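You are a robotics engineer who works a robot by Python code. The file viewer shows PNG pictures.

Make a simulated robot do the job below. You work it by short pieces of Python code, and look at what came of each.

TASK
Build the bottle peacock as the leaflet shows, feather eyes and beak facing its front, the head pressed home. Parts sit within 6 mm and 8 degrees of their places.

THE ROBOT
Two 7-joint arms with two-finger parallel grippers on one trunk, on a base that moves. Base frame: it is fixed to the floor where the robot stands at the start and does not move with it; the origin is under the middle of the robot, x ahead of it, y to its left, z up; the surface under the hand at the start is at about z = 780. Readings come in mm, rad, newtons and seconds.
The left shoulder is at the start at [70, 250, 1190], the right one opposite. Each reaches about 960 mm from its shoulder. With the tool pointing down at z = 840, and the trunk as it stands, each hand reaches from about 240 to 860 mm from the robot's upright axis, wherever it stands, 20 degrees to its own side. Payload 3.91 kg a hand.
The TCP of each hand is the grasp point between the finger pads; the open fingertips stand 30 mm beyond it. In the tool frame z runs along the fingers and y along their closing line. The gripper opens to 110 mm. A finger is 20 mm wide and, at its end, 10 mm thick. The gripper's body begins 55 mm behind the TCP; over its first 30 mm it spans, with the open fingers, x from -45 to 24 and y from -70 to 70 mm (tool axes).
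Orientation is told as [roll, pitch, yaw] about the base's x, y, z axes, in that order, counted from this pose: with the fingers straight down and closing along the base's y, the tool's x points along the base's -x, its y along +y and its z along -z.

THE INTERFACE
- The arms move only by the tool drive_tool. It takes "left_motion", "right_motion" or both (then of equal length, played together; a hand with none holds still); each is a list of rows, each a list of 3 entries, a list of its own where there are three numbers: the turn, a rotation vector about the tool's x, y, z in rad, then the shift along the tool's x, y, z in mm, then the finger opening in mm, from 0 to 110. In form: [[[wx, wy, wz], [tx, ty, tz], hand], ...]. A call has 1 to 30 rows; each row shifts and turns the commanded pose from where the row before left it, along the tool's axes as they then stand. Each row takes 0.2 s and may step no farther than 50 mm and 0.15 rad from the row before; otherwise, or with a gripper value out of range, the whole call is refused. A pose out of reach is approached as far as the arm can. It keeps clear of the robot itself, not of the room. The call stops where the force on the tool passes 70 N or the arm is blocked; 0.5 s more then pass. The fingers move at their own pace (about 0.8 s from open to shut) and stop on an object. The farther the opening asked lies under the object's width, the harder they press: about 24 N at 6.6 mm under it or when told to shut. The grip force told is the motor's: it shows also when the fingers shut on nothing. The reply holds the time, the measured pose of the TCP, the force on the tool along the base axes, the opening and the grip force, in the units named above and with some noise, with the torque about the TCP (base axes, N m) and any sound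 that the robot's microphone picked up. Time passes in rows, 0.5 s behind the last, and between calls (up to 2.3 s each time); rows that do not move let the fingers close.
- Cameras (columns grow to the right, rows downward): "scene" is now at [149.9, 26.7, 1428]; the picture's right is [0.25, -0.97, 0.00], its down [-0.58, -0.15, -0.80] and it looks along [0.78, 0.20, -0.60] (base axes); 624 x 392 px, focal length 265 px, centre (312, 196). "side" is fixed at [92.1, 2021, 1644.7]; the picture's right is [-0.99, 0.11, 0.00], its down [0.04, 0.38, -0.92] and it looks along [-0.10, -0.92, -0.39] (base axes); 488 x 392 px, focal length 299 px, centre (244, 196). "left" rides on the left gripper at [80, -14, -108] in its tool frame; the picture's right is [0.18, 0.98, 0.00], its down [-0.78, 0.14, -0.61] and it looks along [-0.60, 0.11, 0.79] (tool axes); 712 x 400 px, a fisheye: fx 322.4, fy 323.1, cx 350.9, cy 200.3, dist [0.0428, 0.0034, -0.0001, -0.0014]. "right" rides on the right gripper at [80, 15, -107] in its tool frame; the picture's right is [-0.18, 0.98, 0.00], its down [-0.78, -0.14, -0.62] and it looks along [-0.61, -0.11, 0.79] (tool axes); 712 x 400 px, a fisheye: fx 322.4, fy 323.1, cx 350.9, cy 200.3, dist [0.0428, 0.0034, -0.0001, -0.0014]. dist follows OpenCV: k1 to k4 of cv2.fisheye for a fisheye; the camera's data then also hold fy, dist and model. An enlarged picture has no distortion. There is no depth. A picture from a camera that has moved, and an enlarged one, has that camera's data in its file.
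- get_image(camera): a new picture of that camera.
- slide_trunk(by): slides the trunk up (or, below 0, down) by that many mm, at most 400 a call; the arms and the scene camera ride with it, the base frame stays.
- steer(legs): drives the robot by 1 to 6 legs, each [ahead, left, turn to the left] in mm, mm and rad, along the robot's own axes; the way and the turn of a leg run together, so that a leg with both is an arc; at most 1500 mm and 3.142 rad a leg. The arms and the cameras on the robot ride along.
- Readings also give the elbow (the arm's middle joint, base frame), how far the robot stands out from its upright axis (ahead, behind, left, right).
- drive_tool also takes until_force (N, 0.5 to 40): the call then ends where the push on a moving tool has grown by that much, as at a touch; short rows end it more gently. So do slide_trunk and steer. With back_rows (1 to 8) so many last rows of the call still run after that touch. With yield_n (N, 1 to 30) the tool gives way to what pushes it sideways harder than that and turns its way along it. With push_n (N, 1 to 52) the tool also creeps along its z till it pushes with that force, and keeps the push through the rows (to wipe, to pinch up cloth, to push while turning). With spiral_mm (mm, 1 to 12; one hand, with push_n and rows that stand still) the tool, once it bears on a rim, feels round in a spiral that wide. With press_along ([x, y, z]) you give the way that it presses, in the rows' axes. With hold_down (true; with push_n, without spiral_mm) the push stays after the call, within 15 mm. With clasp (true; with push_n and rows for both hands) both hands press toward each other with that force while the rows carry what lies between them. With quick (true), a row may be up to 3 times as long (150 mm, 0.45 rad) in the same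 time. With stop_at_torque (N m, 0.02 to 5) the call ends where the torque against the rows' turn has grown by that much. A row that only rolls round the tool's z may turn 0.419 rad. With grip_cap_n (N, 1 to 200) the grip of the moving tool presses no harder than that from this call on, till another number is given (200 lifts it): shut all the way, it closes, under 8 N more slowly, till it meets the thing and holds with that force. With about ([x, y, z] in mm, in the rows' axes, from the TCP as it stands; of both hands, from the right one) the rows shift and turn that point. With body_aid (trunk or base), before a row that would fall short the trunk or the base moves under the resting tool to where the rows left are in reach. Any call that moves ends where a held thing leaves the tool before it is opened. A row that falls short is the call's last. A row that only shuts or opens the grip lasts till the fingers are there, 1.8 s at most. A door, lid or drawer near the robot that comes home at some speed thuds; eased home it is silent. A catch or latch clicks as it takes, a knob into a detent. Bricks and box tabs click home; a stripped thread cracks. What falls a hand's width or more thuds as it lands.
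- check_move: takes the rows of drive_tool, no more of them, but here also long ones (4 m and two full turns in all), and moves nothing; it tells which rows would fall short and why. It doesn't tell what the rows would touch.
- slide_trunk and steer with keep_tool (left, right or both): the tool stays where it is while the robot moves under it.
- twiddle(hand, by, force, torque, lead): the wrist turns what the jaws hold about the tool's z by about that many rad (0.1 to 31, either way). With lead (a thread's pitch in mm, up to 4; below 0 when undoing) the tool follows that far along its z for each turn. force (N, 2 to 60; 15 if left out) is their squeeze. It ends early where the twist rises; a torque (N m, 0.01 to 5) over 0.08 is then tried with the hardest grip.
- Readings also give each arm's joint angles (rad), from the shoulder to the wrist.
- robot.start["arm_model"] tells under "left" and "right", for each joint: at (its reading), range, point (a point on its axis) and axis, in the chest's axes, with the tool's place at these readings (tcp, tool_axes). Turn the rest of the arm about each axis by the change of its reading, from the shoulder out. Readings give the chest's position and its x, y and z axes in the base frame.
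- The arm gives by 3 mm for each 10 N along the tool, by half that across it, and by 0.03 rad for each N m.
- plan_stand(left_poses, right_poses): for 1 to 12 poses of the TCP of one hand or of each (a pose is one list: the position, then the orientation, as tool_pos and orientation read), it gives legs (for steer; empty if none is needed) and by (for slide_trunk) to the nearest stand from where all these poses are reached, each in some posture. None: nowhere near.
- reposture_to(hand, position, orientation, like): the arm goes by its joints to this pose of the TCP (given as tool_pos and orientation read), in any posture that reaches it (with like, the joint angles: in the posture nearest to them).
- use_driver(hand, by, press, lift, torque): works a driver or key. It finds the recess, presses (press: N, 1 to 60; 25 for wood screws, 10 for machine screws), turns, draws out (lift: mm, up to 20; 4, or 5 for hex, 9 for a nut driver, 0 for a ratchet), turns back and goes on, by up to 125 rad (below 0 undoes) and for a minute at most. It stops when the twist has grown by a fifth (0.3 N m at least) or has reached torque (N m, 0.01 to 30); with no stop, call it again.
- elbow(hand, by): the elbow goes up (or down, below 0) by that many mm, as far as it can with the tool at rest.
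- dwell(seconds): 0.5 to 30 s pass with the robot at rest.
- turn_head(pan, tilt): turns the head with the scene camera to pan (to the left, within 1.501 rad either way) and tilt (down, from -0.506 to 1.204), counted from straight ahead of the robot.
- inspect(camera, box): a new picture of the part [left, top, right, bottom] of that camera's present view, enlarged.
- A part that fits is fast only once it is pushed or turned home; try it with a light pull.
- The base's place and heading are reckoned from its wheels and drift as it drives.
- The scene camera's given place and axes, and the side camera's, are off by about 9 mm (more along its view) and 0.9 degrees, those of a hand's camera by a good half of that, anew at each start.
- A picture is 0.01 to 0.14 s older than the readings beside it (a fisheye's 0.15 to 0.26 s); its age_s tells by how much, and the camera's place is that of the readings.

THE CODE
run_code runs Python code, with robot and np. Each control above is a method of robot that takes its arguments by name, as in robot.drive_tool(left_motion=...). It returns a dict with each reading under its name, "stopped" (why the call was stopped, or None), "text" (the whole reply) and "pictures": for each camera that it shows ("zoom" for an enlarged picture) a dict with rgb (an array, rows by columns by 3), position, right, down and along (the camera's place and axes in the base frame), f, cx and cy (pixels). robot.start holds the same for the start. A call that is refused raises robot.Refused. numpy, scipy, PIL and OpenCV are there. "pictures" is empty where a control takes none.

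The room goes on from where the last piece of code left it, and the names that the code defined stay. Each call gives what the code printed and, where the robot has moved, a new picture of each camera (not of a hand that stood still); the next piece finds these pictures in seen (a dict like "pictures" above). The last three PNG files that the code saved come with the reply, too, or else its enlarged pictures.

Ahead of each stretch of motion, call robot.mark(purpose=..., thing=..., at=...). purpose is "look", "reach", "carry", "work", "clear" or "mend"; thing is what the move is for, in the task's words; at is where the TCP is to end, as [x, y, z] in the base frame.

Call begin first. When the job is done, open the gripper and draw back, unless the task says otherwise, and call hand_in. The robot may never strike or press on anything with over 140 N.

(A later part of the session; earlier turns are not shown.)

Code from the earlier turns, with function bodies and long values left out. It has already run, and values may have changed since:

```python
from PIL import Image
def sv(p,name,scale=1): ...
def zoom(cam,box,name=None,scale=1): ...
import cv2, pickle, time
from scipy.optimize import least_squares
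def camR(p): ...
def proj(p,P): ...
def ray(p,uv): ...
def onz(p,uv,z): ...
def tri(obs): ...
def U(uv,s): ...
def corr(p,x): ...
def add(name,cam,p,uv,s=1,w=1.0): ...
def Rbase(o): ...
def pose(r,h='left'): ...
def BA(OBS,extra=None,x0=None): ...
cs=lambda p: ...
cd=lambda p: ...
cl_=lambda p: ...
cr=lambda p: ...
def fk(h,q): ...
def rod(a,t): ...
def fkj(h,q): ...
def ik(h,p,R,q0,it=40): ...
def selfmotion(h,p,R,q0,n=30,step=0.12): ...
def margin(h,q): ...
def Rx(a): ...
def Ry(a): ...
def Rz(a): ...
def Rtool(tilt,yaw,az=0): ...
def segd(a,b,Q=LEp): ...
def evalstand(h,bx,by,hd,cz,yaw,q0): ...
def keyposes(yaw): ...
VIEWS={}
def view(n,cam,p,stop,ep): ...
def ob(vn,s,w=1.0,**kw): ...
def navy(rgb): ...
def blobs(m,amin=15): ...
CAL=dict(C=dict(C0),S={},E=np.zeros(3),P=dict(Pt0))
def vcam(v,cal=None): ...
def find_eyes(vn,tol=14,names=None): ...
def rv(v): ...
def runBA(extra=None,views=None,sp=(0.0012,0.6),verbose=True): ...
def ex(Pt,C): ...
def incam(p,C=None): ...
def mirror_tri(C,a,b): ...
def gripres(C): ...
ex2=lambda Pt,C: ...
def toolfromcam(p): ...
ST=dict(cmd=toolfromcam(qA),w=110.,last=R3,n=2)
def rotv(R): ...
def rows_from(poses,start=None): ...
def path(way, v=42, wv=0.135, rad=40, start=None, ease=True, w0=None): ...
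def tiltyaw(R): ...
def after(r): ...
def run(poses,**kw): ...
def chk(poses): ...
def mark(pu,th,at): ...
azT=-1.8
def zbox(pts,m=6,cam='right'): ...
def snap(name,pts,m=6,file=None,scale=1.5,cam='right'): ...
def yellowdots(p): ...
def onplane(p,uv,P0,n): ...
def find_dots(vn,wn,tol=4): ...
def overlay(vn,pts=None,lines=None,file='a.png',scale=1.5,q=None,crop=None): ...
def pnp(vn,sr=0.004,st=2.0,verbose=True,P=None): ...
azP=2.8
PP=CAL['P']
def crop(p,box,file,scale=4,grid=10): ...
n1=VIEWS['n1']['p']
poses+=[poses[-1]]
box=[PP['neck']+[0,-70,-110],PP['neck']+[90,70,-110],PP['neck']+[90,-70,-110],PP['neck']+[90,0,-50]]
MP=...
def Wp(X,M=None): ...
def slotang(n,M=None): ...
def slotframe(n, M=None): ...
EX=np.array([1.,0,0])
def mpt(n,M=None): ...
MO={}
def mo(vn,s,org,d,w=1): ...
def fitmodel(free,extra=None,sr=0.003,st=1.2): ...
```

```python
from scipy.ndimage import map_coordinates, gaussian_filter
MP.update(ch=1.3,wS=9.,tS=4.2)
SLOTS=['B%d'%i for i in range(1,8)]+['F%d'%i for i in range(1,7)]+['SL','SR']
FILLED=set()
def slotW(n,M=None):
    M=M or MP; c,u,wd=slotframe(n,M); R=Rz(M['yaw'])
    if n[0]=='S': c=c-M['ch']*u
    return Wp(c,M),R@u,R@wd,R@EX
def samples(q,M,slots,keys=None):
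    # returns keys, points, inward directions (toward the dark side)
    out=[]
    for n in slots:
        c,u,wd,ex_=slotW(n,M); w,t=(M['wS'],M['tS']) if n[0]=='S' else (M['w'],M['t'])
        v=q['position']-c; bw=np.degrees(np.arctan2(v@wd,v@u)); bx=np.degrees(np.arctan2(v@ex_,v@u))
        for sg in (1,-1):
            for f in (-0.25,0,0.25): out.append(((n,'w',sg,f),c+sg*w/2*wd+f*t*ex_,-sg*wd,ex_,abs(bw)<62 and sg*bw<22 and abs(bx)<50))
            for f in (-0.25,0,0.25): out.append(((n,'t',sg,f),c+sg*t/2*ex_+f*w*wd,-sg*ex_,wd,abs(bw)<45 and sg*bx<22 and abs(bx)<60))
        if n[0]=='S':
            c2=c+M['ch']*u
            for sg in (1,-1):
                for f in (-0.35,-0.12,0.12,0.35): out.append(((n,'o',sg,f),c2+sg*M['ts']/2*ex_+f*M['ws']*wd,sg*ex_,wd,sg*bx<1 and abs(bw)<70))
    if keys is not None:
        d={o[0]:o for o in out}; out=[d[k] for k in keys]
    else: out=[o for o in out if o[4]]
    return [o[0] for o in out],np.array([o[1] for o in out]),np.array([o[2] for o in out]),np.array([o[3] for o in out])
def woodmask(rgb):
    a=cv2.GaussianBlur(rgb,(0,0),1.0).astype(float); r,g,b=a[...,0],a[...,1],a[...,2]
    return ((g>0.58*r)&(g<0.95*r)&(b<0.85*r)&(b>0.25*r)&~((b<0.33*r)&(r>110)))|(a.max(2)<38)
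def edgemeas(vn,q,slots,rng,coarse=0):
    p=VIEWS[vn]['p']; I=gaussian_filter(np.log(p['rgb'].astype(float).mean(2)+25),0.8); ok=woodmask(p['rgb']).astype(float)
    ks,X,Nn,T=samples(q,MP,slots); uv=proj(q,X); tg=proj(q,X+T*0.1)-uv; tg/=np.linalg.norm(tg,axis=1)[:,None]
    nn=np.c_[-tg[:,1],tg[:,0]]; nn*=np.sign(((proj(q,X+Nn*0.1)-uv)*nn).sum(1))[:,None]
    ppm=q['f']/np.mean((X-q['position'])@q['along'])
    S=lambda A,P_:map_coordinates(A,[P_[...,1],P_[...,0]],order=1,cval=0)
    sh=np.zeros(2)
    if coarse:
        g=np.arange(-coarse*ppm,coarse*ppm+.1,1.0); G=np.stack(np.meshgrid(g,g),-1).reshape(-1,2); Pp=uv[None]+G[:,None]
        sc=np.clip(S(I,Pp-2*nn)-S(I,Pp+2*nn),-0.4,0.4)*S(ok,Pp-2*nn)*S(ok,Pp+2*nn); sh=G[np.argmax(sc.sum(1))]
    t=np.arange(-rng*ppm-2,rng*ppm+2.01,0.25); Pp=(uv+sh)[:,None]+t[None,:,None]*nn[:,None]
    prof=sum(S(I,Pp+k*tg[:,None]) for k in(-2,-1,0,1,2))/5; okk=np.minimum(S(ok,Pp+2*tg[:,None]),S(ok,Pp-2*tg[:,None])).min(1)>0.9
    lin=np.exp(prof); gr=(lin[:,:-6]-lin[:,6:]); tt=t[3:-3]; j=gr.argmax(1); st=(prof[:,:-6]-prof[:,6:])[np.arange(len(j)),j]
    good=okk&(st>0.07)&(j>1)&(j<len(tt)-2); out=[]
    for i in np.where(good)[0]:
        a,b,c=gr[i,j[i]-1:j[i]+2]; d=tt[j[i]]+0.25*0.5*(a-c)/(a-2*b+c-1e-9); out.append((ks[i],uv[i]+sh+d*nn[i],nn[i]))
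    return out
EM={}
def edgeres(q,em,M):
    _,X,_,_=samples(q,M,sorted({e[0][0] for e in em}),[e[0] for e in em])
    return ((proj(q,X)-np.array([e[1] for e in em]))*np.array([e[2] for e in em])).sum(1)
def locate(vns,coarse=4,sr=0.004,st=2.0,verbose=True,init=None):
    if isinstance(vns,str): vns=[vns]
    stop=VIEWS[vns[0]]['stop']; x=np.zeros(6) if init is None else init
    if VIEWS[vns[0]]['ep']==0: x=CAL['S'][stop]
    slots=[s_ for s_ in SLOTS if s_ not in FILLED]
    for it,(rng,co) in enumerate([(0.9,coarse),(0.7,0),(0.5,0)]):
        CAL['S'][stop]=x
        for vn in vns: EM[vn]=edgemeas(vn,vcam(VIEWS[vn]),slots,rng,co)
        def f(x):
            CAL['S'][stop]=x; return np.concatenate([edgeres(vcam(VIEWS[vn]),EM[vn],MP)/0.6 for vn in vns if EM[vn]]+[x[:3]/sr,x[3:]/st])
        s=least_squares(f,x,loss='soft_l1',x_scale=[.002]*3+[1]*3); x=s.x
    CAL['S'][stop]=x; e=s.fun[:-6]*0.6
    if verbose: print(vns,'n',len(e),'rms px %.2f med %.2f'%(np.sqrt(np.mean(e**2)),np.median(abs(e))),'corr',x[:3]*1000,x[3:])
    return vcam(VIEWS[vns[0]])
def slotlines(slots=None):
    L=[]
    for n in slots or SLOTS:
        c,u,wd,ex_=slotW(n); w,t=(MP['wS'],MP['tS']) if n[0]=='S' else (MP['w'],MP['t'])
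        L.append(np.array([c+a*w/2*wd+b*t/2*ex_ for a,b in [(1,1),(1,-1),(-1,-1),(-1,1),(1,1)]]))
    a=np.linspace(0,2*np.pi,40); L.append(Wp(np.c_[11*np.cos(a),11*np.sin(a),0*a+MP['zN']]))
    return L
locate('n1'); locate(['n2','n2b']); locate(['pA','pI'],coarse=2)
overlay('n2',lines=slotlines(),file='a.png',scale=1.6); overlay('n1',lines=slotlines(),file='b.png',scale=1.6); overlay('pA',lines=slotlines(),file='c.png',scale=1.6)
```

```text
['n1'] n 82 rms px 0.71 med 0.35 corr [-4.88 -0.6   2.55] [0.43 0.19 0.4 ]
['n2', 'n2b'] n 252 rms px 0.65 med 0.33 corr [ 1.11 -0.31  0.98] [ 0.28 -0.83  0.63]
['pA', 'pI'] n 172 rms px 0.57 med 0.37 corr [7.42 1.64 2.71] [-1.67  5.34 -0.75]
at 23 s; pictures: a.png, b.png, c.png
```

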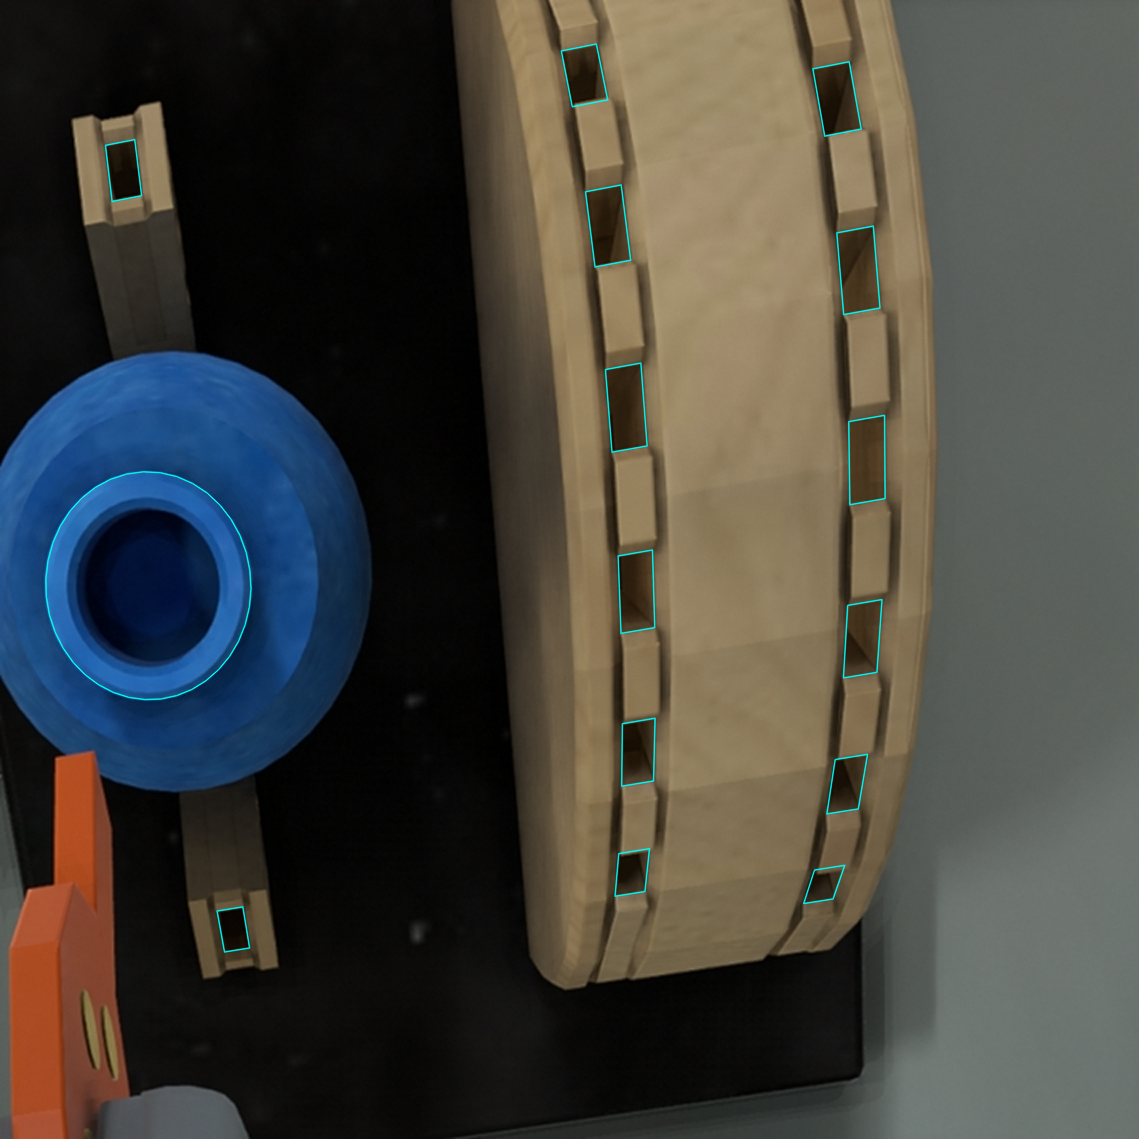

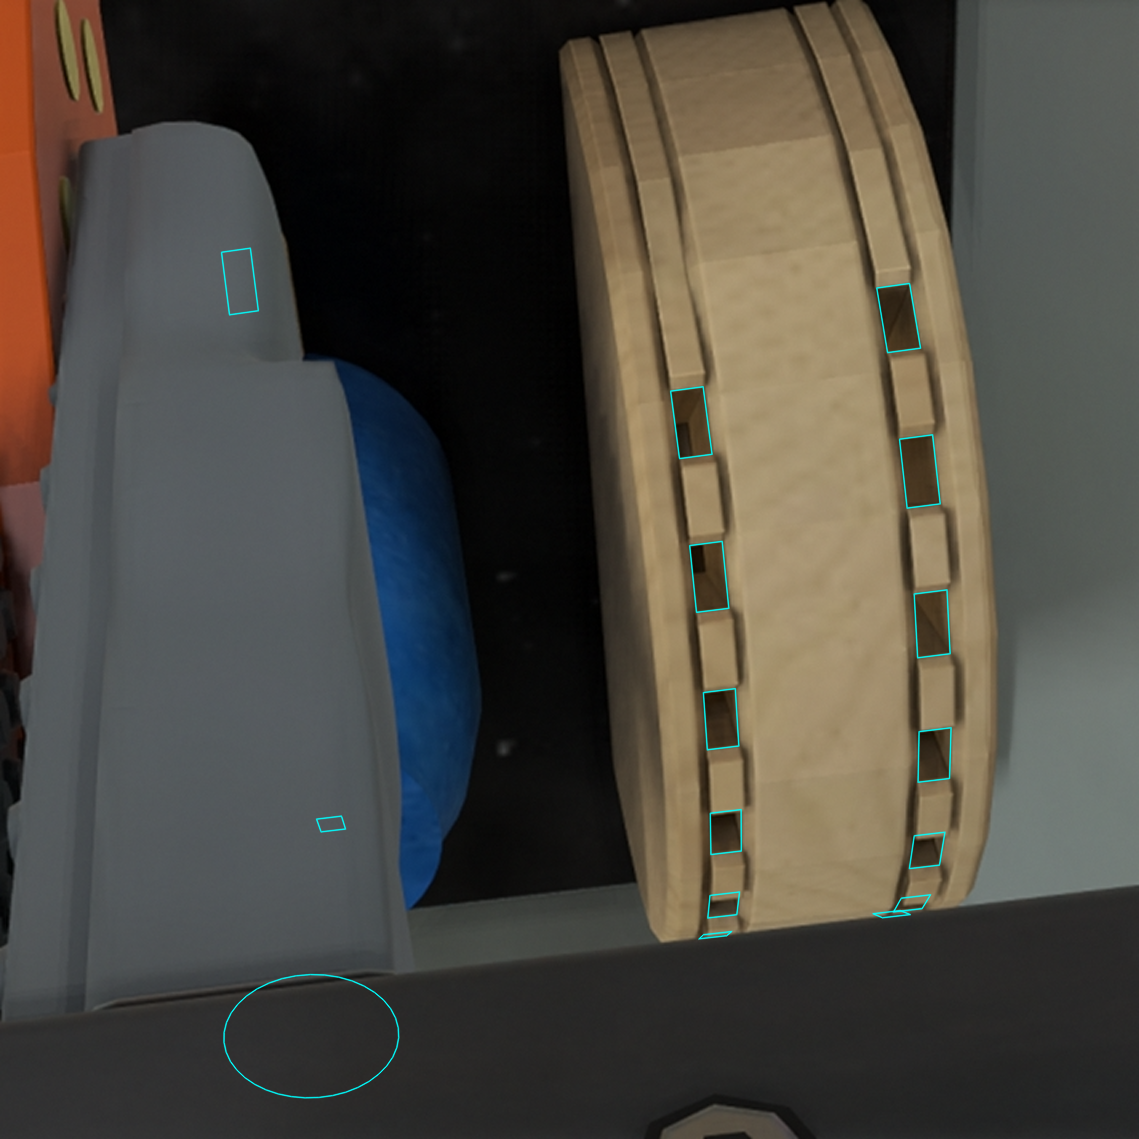

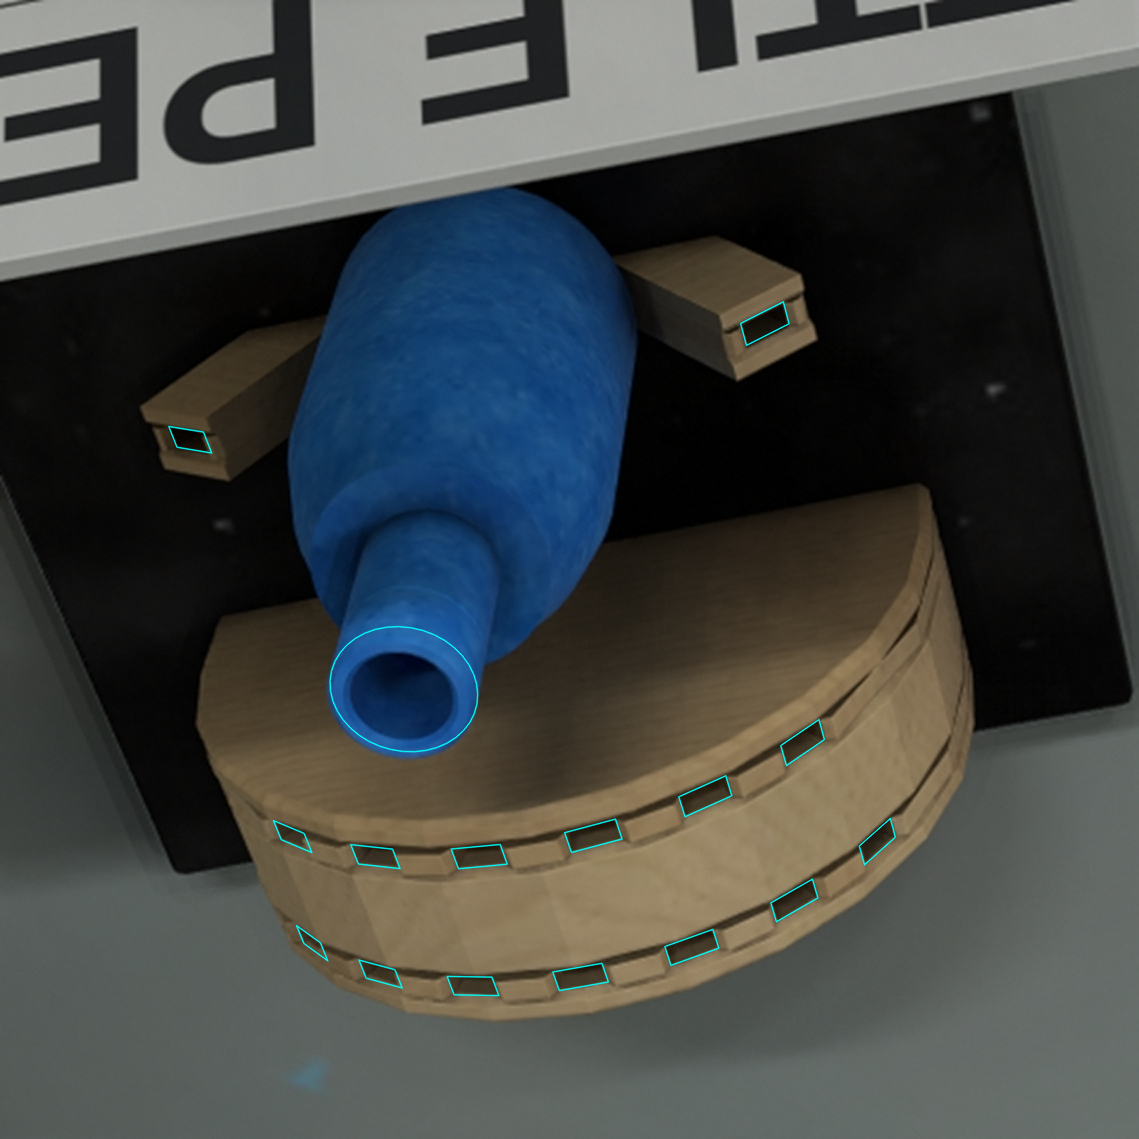

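```python
def jointfit(vns,free,sr=0.003,st=1.5,prior={}):
    stops=sorted({VIEWS[v]['stop'] for v in vns},key=str); nf=len(free)
    def res(x):
        M=dict(MP); M.update(zip(free,x[:nf])); r=[]
        for j,s_ in enumerate(stops): CAL['S'][s_]=x[nf+6*j:nf+6*j+6]
        for v in vns:
            q=vcam(VIEWS[v])
            if EM.get(v): r.append(edgeres(q,EM[v],M)/0.8)
            if v in MO:
                ns=[n for n in MO[v] if n=='neck' or n[0]=='S']
                if ns: r.append(((proj(q,Wp([mpt(n,M) for n in ns],M))-np.array([MO[v][n][0] for n in ns]))/0.8).ravel())
        r.append(x[nf:]/np.concatenate([[sr]*3+[st*(2 if s_[1]<2 or s_[0]=='scene' else 1)]*3 for s_ in stops]))
        r.append([(M[k]-a)/b for k,(a,b) in prior.items()])
        return np.concatenate(r)
    x0=np.r_[[MP[k] for k in free],np.concatenate([CAL['S'].get(s_,np.zeros(6)) for s_ in stops])]
    s=least_squares(res,x0,loss='soft_l1',x_scale=np.r_[np.ones(nf),np.tile([.002]*3+[1]*3,len(stops))],max_nfev=15); res(s.x)
    MP.update(zip(free,s.x[:nf])); sd=np.sqrt(np.diag(np.linalg.pinv(s.jac.T@s.jac)))
    print({k:(round(float(MP[k]),2),round(float(e),2)) for k,e in zip(free,sd)})
    for s_ in stops: print(s_,CAL['S'][s_][:3]*1000,CAL['S'][s_][3:])
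locate(['pB'],coarse=3); locate(['n1s'],coarse=3); locate(['l2'],coarse=4)
FREE=[k for k in MP]
jointfit(['n1','n2','n2b','pA','pI','pB','n1s','l2'],FREE)
```

```text
['pB'] n 64 rms px 0.38 med 0.28 corr [-3.06  2.52  5.14] [ 2.32  0.65 -4.73]
['n1s'] n 64 rms px 0.35 med 0.14 corr [-0.31 -1.62  1.16] [ 0.35 -0.19  0.35]
['l2'] n 55 rms px 0.47 med 0.39 corr [-7.07  5.42  5.19] [ 1.56  1.73 -5.49]
{'ox': (745.02, 1.07), 'oy': (-136.63, 1.25), 'yaw': (2.3, 0.1), 'xF': (57.75, 0.21), 'xB': (85.8, 0.3), 'zc': (817.03, 1.82), 'Rt': (68.44, 0.3), 'dB': (17.02, 0.05), 'dF': (17.01, 0.05), 'w': (9.03, 0.04), 't': (4.6, 0.04), 'ys': (52.81, 0.19), 'zs': (826.62, 1.77), 'aS': (34.98, 0.72), 'ws': (16.98, 0.22), 'ts': (12.49, 0.1), 'zN': (926.17, 1.53), 'ch': (1.24, 0.14), 'wS': (9.02, 0.16), 'tS': (4.52, 0.09)}
('left', 0) [ 0.77  0.48 -1.36] [-0.13  1.37  1.  ]
('left', 1) [ 2.15  0.94 -0.51] [ 0.7  -0.24 -0.03]
('right', 1) [1.22 0.76 0.16] [-1.14  1.75 -0.24]
('right', 7) [-3.12  0.07  1.61] [-0.08  0.74 -0.4 ]
('right', 8) [1.9  1.41 1.37] [-0.29 -0.58  0.83]
('scene', 7) [ 0.38 -0.82  0.7 ] [-0.66  0.71 -0.16]
at 23 s; pictures: none, as the robot has not moved
```

```python
azP=MP['yaw']
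def tool_true(vn):
    v=VIEWS[vn]; q=vcam(v); qi=incam(v['p']); R=camR(q)@camR(qi).T
    return q['position']-R@qi['position'],R
HELD=dict(T=np.array([15.7,-0.3,84.6]),a=np.array([0.215,0,0.977]))
def target(slot,d,off=(0,0)):
    c,u,wd,ex_=slotW(slot); a=HELD['a']/np.linalg.norm(HELD['a']); y=np.array([0,1.,0]); y=y-a*(a@y); y/=np.linalg.norm(y)
    R=np.c_[-u,ex_,np.cross(-u,ex_)]@np.c_[a,y,np.cross(a,y)].T
    return c+d*u+off[0]*wd+off[1]*ex_-R@HELD['T'],R
def rebase(vn): ST['cmd']=tool_true(vn)   # later rows are relative to where the camera says the hand is
def still(poses,n=1): return poses+[poses[-1]]*n
def tiprel(vn,slot):
    p,R=tool_true(vn); c,u,wd,ex_=slotW(slot); d=p+R@HELD['T']-c; a=R@HELD['a']
    print(slot,'tip: out %.2f  width %.2f  thick %.2f | axis err deg: width %.2f thick %.2f twist %.2f'%(d@u,d@wd,d@ex_,np.degrees(a@wd),np.degrees(a@ex_),np.degrees(R[:,1]@wd)))
    return np.array([d@u,d@wd,d@ex_])
def fanpts(): return [slotW(s_)[0] for s_ in SLOTS if s_[0]!='S']
rebase('n2')
mark('carry','wing',target('SR',-22)[0])
poses=still(path([(*target('SR',75),0),(*target('SR',14),0)],v=30,rad=30),2); print(len(poses),chk(poses))
r=run(poses)
c=slotW('SR')[0]; t,R=ST['meas']
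snap('i1',[c,t+R@HELD['T']],22); snap('i1b',[c]+[slotW(s_)[0] for s_ in ['F4','F6','B7','B4']],10)
locate(['i1','i1b']); tiprel('i1','SR')
def tiplines(vn):
    p,R=tool_true(vn); a=HELD['a']/np.linalg.norm(HELD['a']); y=np.array([0,1.,0]); wv=np.cross(y,a); T=HELD['T']; W=HELD.get('W',7.); th=HELD.get('th',3.5)
    L=[np.array([T+s1*W/2*wv+s2*th/2*y for s1,s2 in [(1,1),(1,-1),(-1,-1),(-1,1),(1,1)]])]+[np.array([T+s1*W/2*wv+s2*th/2*y-k*a for k in (0,25)]) for s1,s2 in [(1,1),(1,-1),(-1,1)]]
    return [(l@R.T+p,(255,255,0)) for l in L]
overlay('i1',lines=slotlines()+tiplines('i1'),file='a.png'); overlay('i1b',lines=slotlines(),file='b.png')
```

```text
9 every row is in reach
t 24.5 stop: None | pos [ 750.03 -245.39  909.24] err [ 0.42 -1.78  0.07] rot err mrad [2.52 4.31 1.6 ]
   F [0.0, 0.3, 0.7] T [0.01, 0.02, -0.03] w 2.9 23.8 q [ 1.58  1.98 -2.35  1.28 -0.81  0.94 -1.97] elb [473.6, -287.7, 1329.9] chest z 1344.0 leaflet clr 118
   ["right joints allow a turn about the tool's z of: [5.411, -1.222]"]
['i1', 'i1b'] n 52 rms px 0.78 med 0.22 corr [8.32 4.19 5.16] [-0.28  0.82  0.86]
SR tip: out 14.31  width -1.08  thick 0.90 | axis err deg: width 0.56 thick 0.20 twist -0.05
at 25 s; pictures: scene, right, side, a.png, b.png
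```

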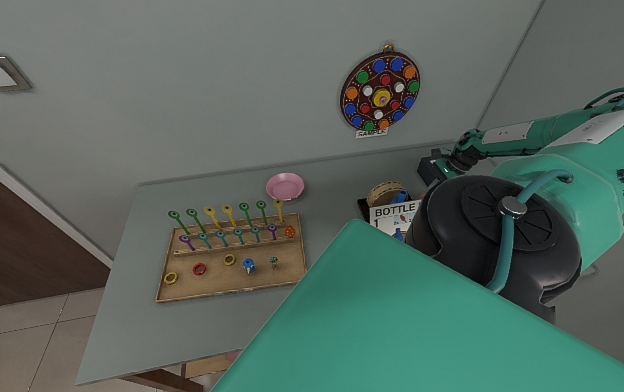

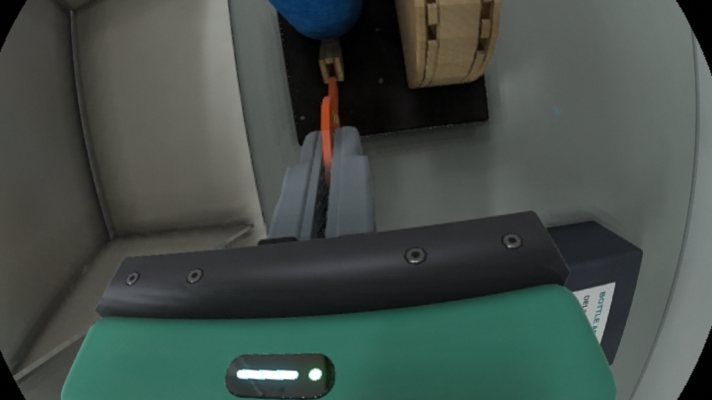

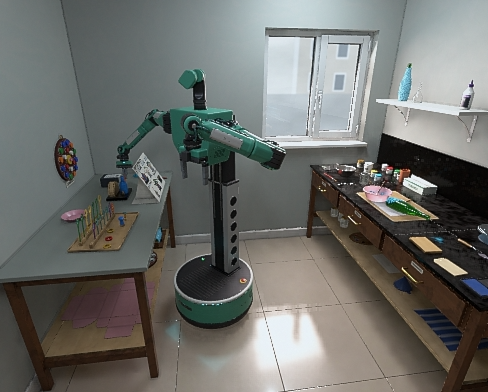

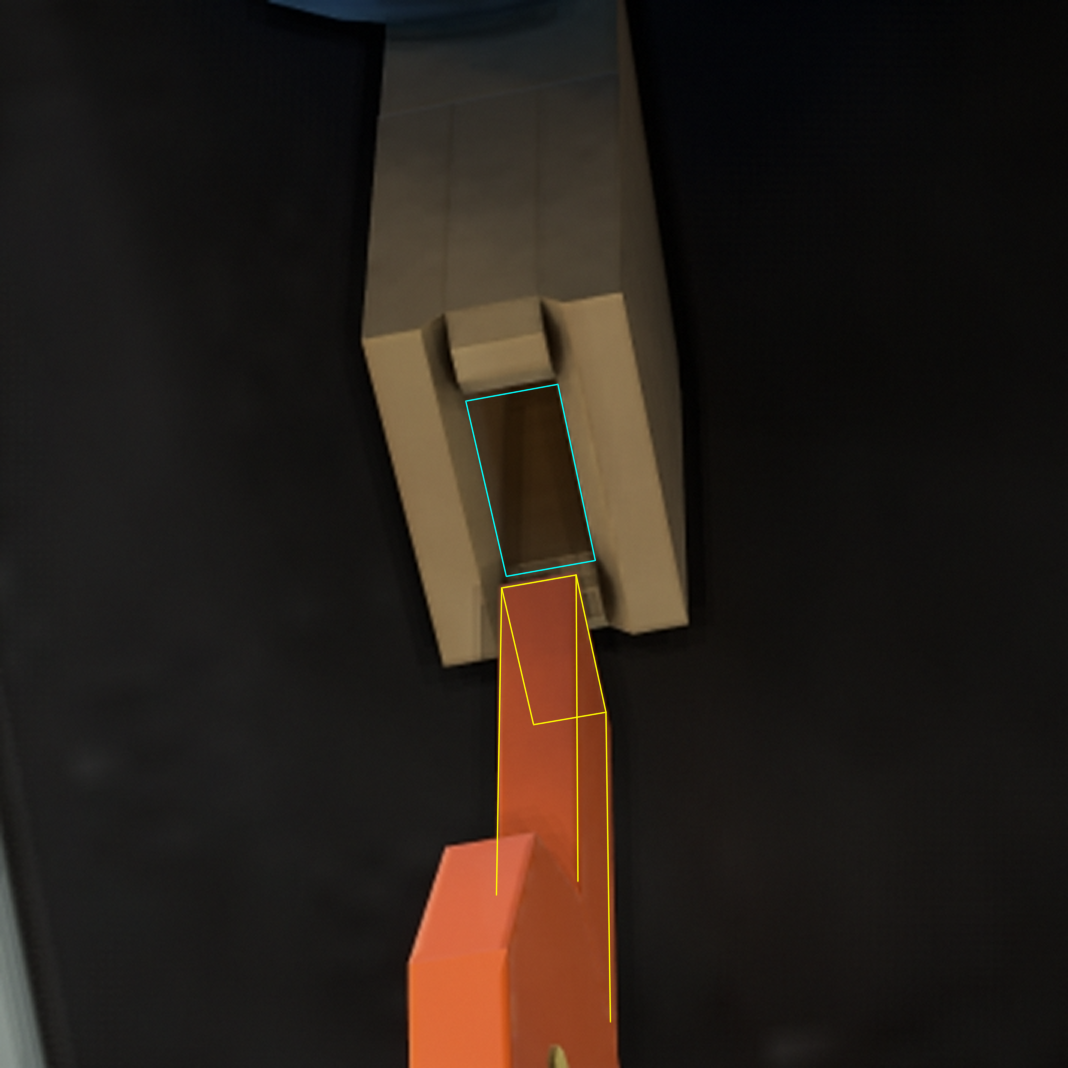

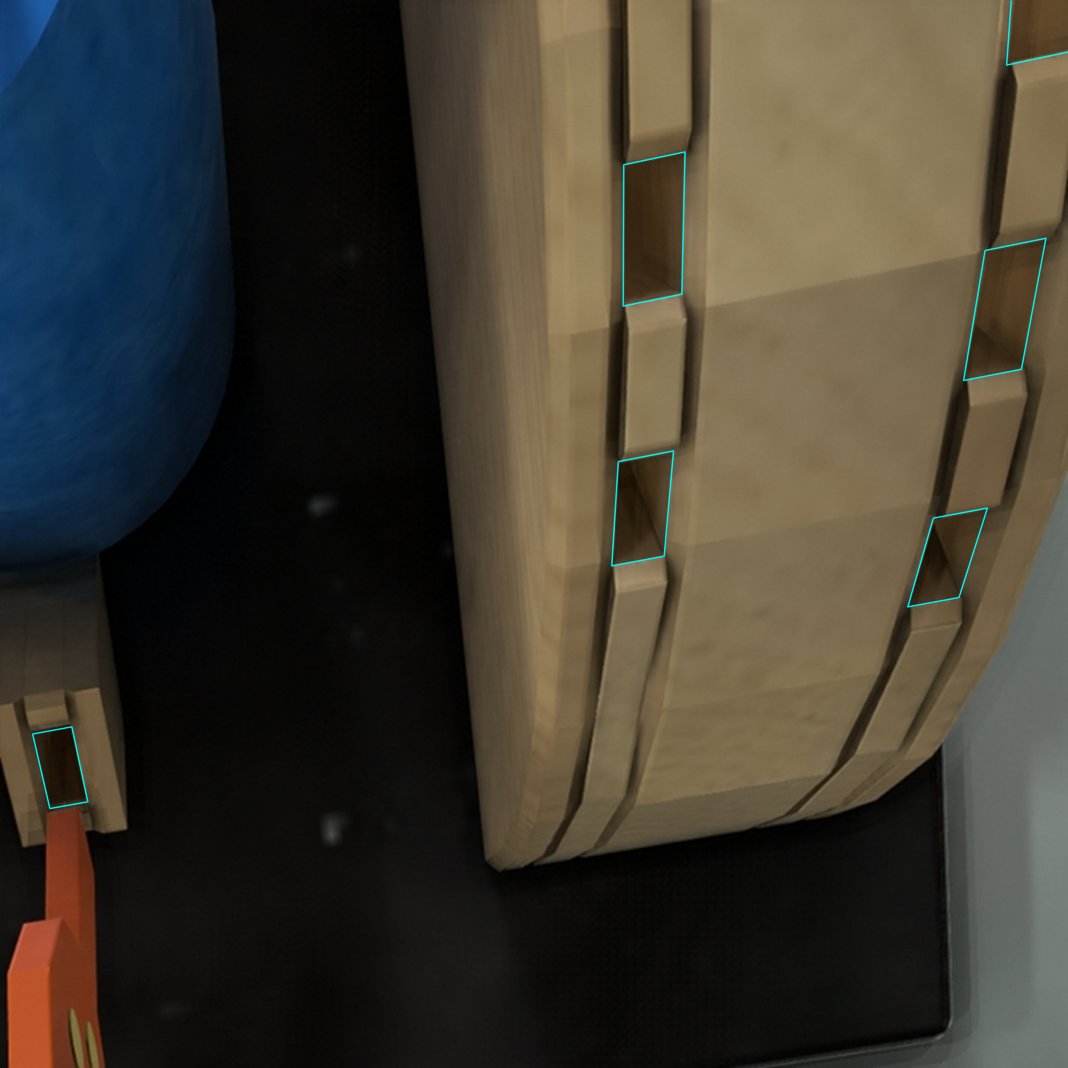

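```python
def insertrows(slot,d0,dfast,dend,off=(0,0),fine=1.2):
    ds=[d0-3,max(d0-7,4),3.0]; d=3.0
    while d>dfast+0.01: d=max(d-3.0,dfast); ds.append(d)
    while d>dend: d-=fine; ds.append(d)
    return [(*target(slot,d,off),0) for d in ds]
def runguard(poses,f=3.0):
    start=ST['cmd']; m0=ST['meas']
    r=run(poses,until_force=f)
    if r['stopped']:
        # keep the camera-located frame: apply the measured relative motion
        m=ST['meas']; A=start[1]@m0[1].T; ST['cmd']=(start[0]+A@(m[0]-m0[0]),A@m[1])
    return r
rebase('i1')
mark('work','wing',target('SR',-22)[0])
poses=insertrows('SR',14,-12,-29,off=(0.35,0)); print(len(poses))
r=runguard(poses)
c=slotW('SR')[0]; t,R=ST['meas']
snap('i2',[c,t+R@HELD['T']],22); snap('i2b',[c]+[slotW(s_)[0] for s_ in ['F4','F6','B7','B4']],10)
FILLED.add('SR'); locate(['i2b']); tiprel('i2','SR')
overlay('i2',lines=slotlines()+tiplines('i2'),file='a.png')
sd=snap('i2s',[c+[0,0,120],c+[0,100,-30],c+[90,0,0],c+[-50,0,0]],4,'b.png',2,'side')
```

```text
23
t 28.5 stop: stopped in row 17 (right hand): the force on the tool changed by as much as was asked; the commanded pose now lies on the row's line, as far along as the tool got | pos [ 747.95 -223.63  883.29] err [-0.64 -5.5   9.97] rot err mrad [-9.7   6.52 -1.16]
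   F [0.9, -1.3, 0.1] T [-0.07, -0.05, -0.05] w 2.9 24.5 q [ 1.62  1.94 -2.45  1.31 -0.8   0.85 -1.95] elb [487.6, -281.6, 1322.8] chest z 1342.5 leaflet clr 103
   ["right joints allow a turn about the tool's z of: [5.411, -1.222]", "stopped in row 17 (right hand): the force on the tool changed by as much as was asked; the commanded pose now lies on the row's line, as far along as the tool got"]
['i2b'] n 39 rms px 0.74 med 0.30 corr [5.83 1.88 0.51] [ 0.14 -0.2   1.41]
SR tip: out -20.29  width 0.70  thick -0.72 | axis err deg: width -0.23 thick -0.14 twist -0.21
at 28 s; pictures: scene, right, side, a.png, b.png
```

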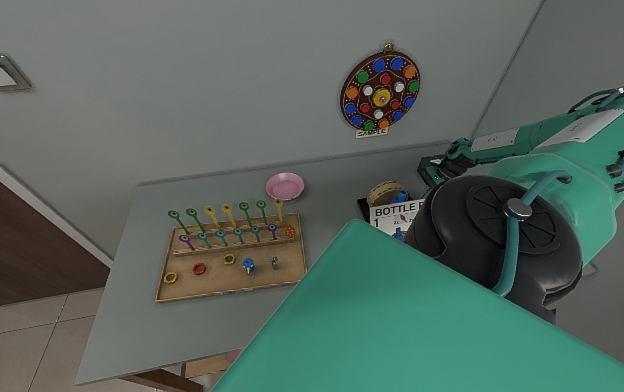

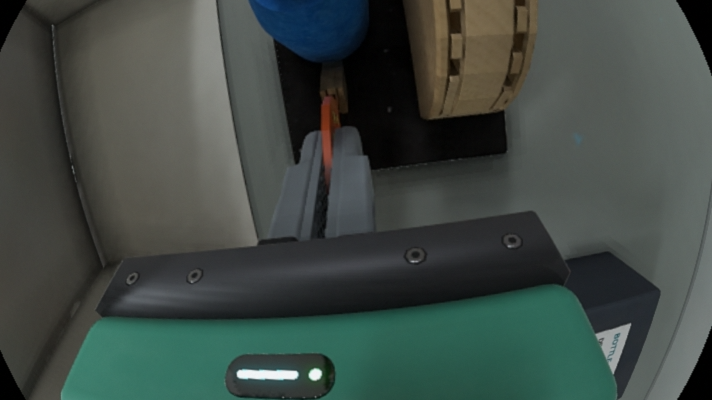

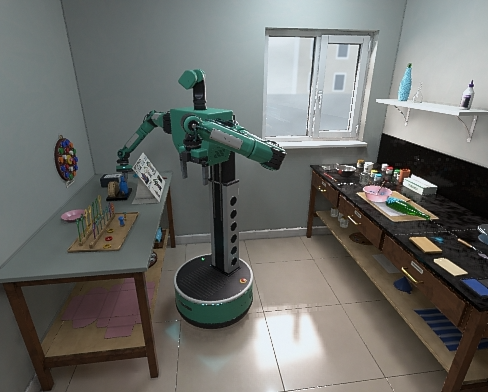

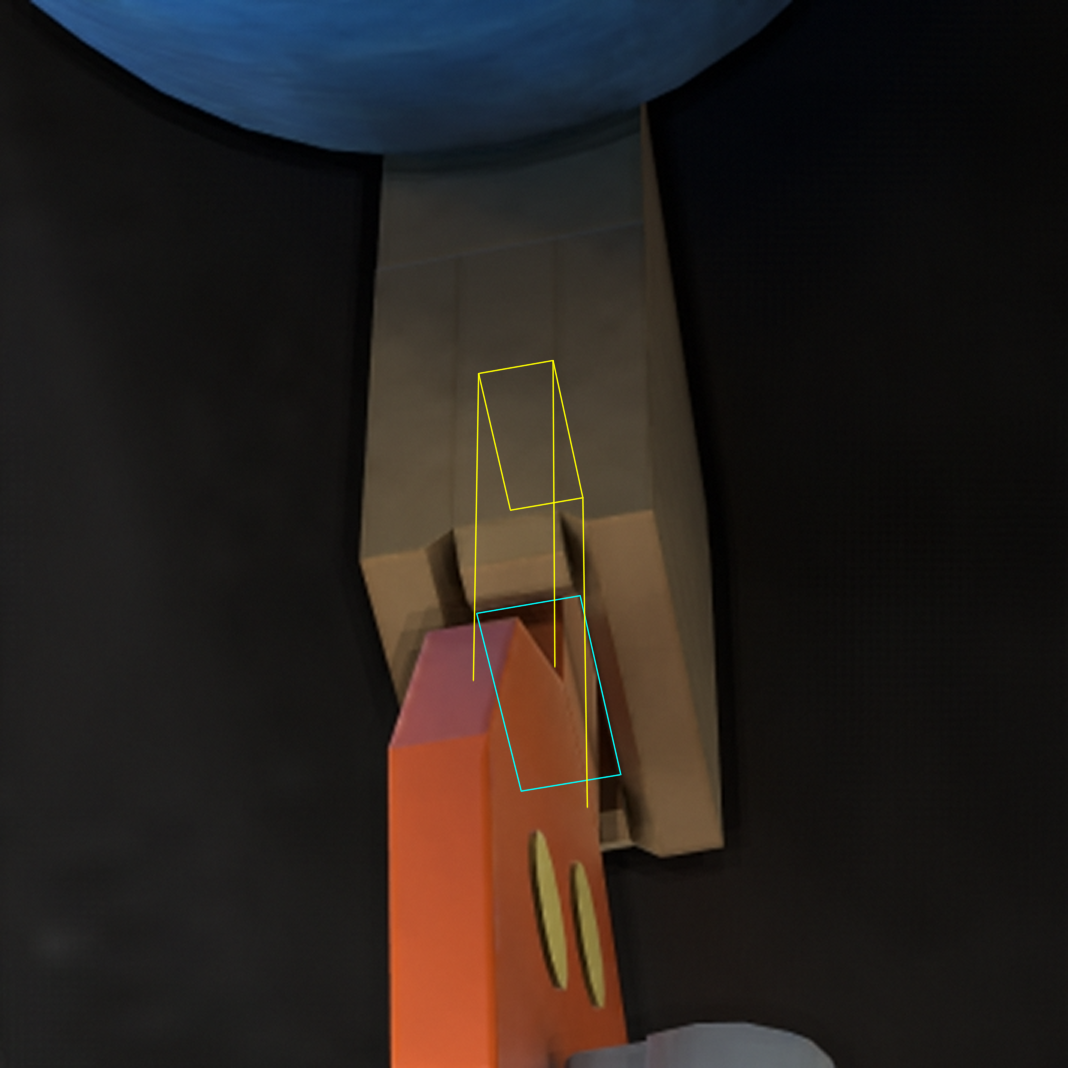

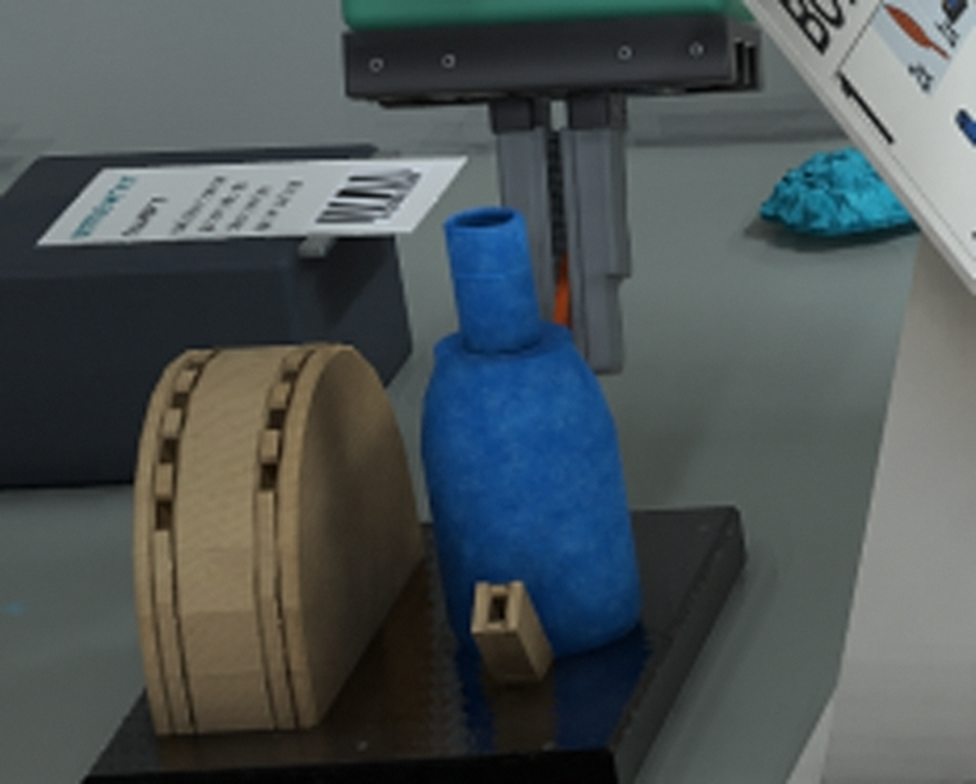

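```python
rebase('i2'); p0,R0=ST['cmd']; c,u,wd,ex_=slotW('SR'); m0=ST['meas']
poses=[(p0-u*0.6*k+min(k,2)/2*(0.5*ex_-0.4*wd),R0,0) for k in range(1,9)]
r=runguard(poses,4.0); print('moved along',(ST['meas'][0]-m0[0])@u)
snap('i3b',[c]+[slotW(s_)[0] for s_ in ['F4','F6','B7','B4']],10); locate(['i3b']); tiprel('i3b','SR')
overlay('i3b',lines=slotlines()+tiplines('i3b'),file='a.png')
```

```text
t 29.7 stop: stopped in row 4 (right hand): the force on the tool changed by as much as was asked; the commanded pose now lies on the row's line, as far along as the tool got | pos [ 748.26 -223.46  883.41] err [-0.43 -2.77  5.91] rot err mrad [-5.74  3.49  1.  ]
   F [1.3, -0.7, 0.8] T [-0.04, -0.04, 0.0] w 2.9 24.1 q [ 1.62  1.94 -2.45  1.31 -0.8   0.85 -1.95] elb [487.8, -283.0, 1320.2] chest z 1342.5 leaflet clr 104
   ["right joints allow a turn about the tool's z of: [5.411, -1.222]", "stopped in row 4 (right hand): the force on the tool changed by as much as was asked; the commanded pose now lies on the row's line, as far along as the tool got"]
moved along 0.009821987995129665
['i3b'] n 39 rms px 0.72 med 0.36 corr [6.27 1.98 0.29] [ 0.12 -0.15  1.45]
SR tip: out -20.30  width 0.89  thick -0.52 | axis err deg: width -0.21 thick -0.21 twist -0.19
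at 30 s; pictures: scene, side, a.png
```

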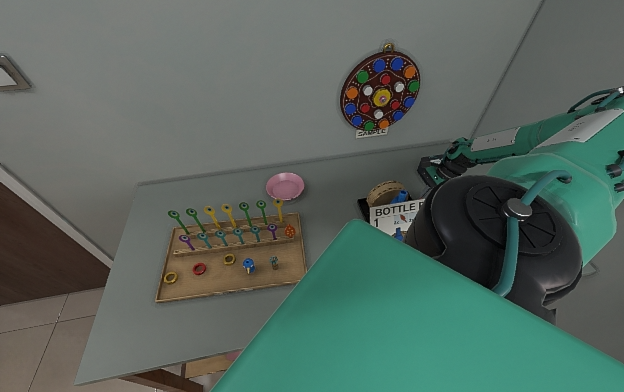

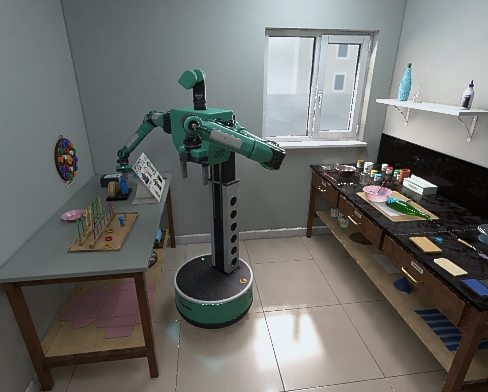

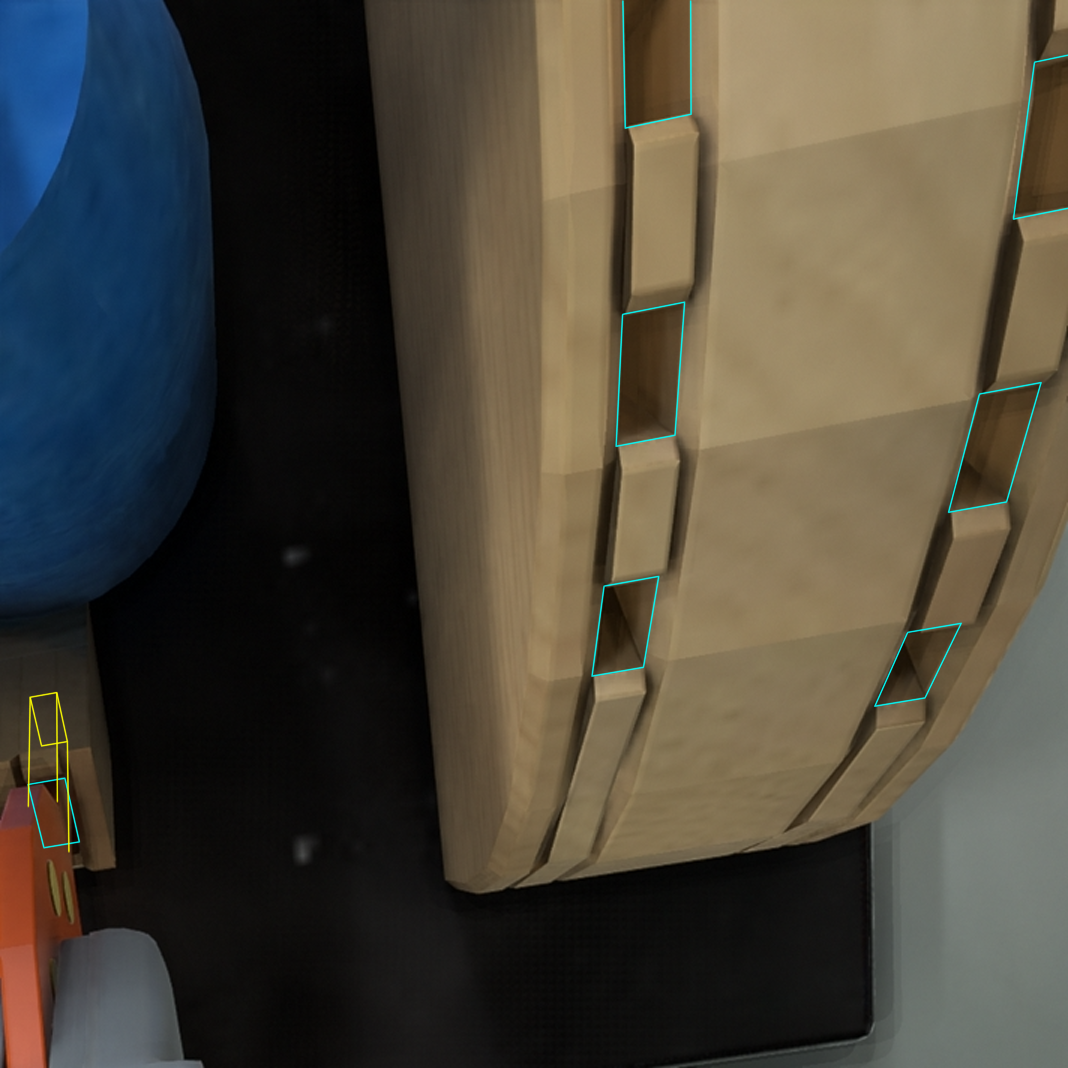

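```python
def release_path(slot,back,wopen,way,v=42,rad=50):
    p0,R0=ST['cmd']; c,u,wd,ex_=slotW(slot)
    a=[(p0,R0,wopen),(p0+u*6,R0,wopen),(p0+u*back*0.5,R0,wopen)]
    return a,path([(p0+u*(back+25),R0,wopen)]+way,start=(a[-1][0],R0),w0=wopen,v=v,rad=rad)
rebase('i3b')
Rg=Rtool(-12,-90,azT); pg=np.array([722.0,232.5,858.])+Rg@[0,0,-16]; ppre=pg+Rg@[0,0,-55]
a,b=release_path('SR',45,16,[([742,-215,1030],Rtool(-18,-90,azP),18),([728,150,1030],Rg,22),(ppre+Rg@[0,0,-30],Rg,22),(ppre,Rg,22)],rad=35)
print(len(a+b),chk(a+b)); print(np.array([p[0] for p in a+b]).round())
mark('clear','wing',a[-1][0]); poses=still(a+b,1)
r=run(poses[:6]+[]) if False else None
```

```text
19 every row is in reach
[[ 749. -223.  882.]
 [ 749. -226.  887.]
 [ 749. -236.  900.]
 [ 750. -248.  917.]
 [ 748. -252.  957.]
 [ 745. -234.  994.]
 [ 742. -207. 1025.]
 [ 740. -166. 1030.]
 [ 739. -124. 1030.]
 [ 737.  -83. 1030.]
 [ 735.  -41. 1030.]
 [ 734.    0. 1030.]
 [ 732.   42. 1030.]
 [ 731.   83. 1030.]
 [ 729.  125. 1029.]
 [ 727.  163. 1013.]
 [ 724.  190.  982.]
 [ 722.  213.  948.]
 [ 722.  218.  927.]]
at 30 s; pictures: scene, side
```

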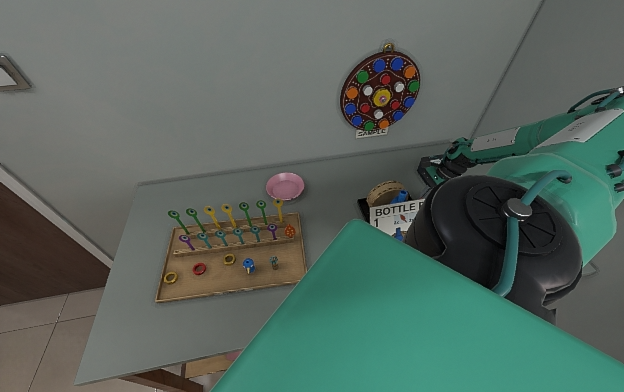

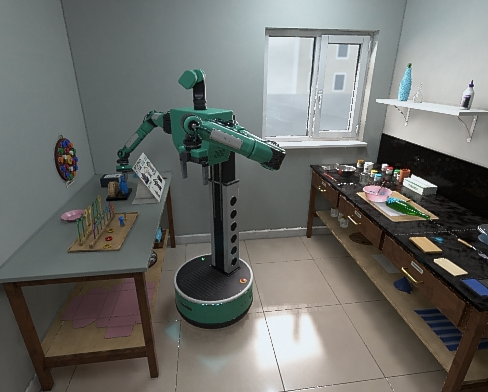

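```python
def release(slot,back,wopen,thing):
    p0,R0=ST['cmd']; c,u,wd,ex_=slotW(slot)
    mark('clear',thing,p0+u*back)
    return run([(p0,R0,wopen)]+[(p0+u*back*f,R0,wopen) for f in (0.1,0.35,0.7,1.0)])
release('SR',55,16,'wing')
c=slotW('SR')[0]; snap('v1',[c,c+slotW('SR')[1]*75,slotW('B7')[0],slotW('F4')[0]],14,'a.png')
mark('reach','wing',pg)
poses=still(path([([742,-215,1030],Rtool(-18,-90,azP),18),([728,150,1030],Rg,22),(ppre+Rg@[0,0,-30],Rg,22),(ppre,Rg,22)],rad=35),1)
r=run(poses)
PP=CAL['P']; snap('g2',[PP['wRtip'],PP['wRd0']+[0,0,-20],PP['s6']+[0,0,-70],PP['L7']+[0,0,-110]],14)
def rackline(row,z=806):
    a,b=(PP['s1'],PP['s6']) if row=='s' else (PP['L1'],PP['L7'])
    return a,b
overlay('g2',{k:PP[k] for k in PP},file='b.png')
```

```text
t 31.4 stop: None | pos [ 750.58 -254.34  928.8 ] err [0.74 0.14 1.98] rot err mrad [-5.66  2.86  1.52]
   F [-0.2, 0.0, 0.2] T [0.01, 0.0, -0.02] w 15.9 0.1 q [ 1.52  2.   -2.26  1.3  -0.83  0.97 -1.95] elb [468.3, -291.1, 1340.4] chest z 1342.5 leaflet clr 131
   ["right joints allow a turn about the tool's z of: [5.585, -1.222]"]
t 35.1 stop: None | pos [717.3  219.9  925.03] err [-4.24  2.15 -2.42] rot err mrad [-3.18  8.91  2.29]
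   F [-0.1, -0.4, 0.2] T [-0.02, 0.05, -0.03] w 21.6 0.0 q [ 0.96  1.36 -1.55  1.95 -1.89  0.89 -0.13] elb [651.6, -139.4, 1287.0] chest z 1345.2 leaflet clr 157
   ["right joints allow a turn about the tool's z of: [3.142, -2.793]"]
at 35 s; pictures: scene, right, side, a.png, b.png
```

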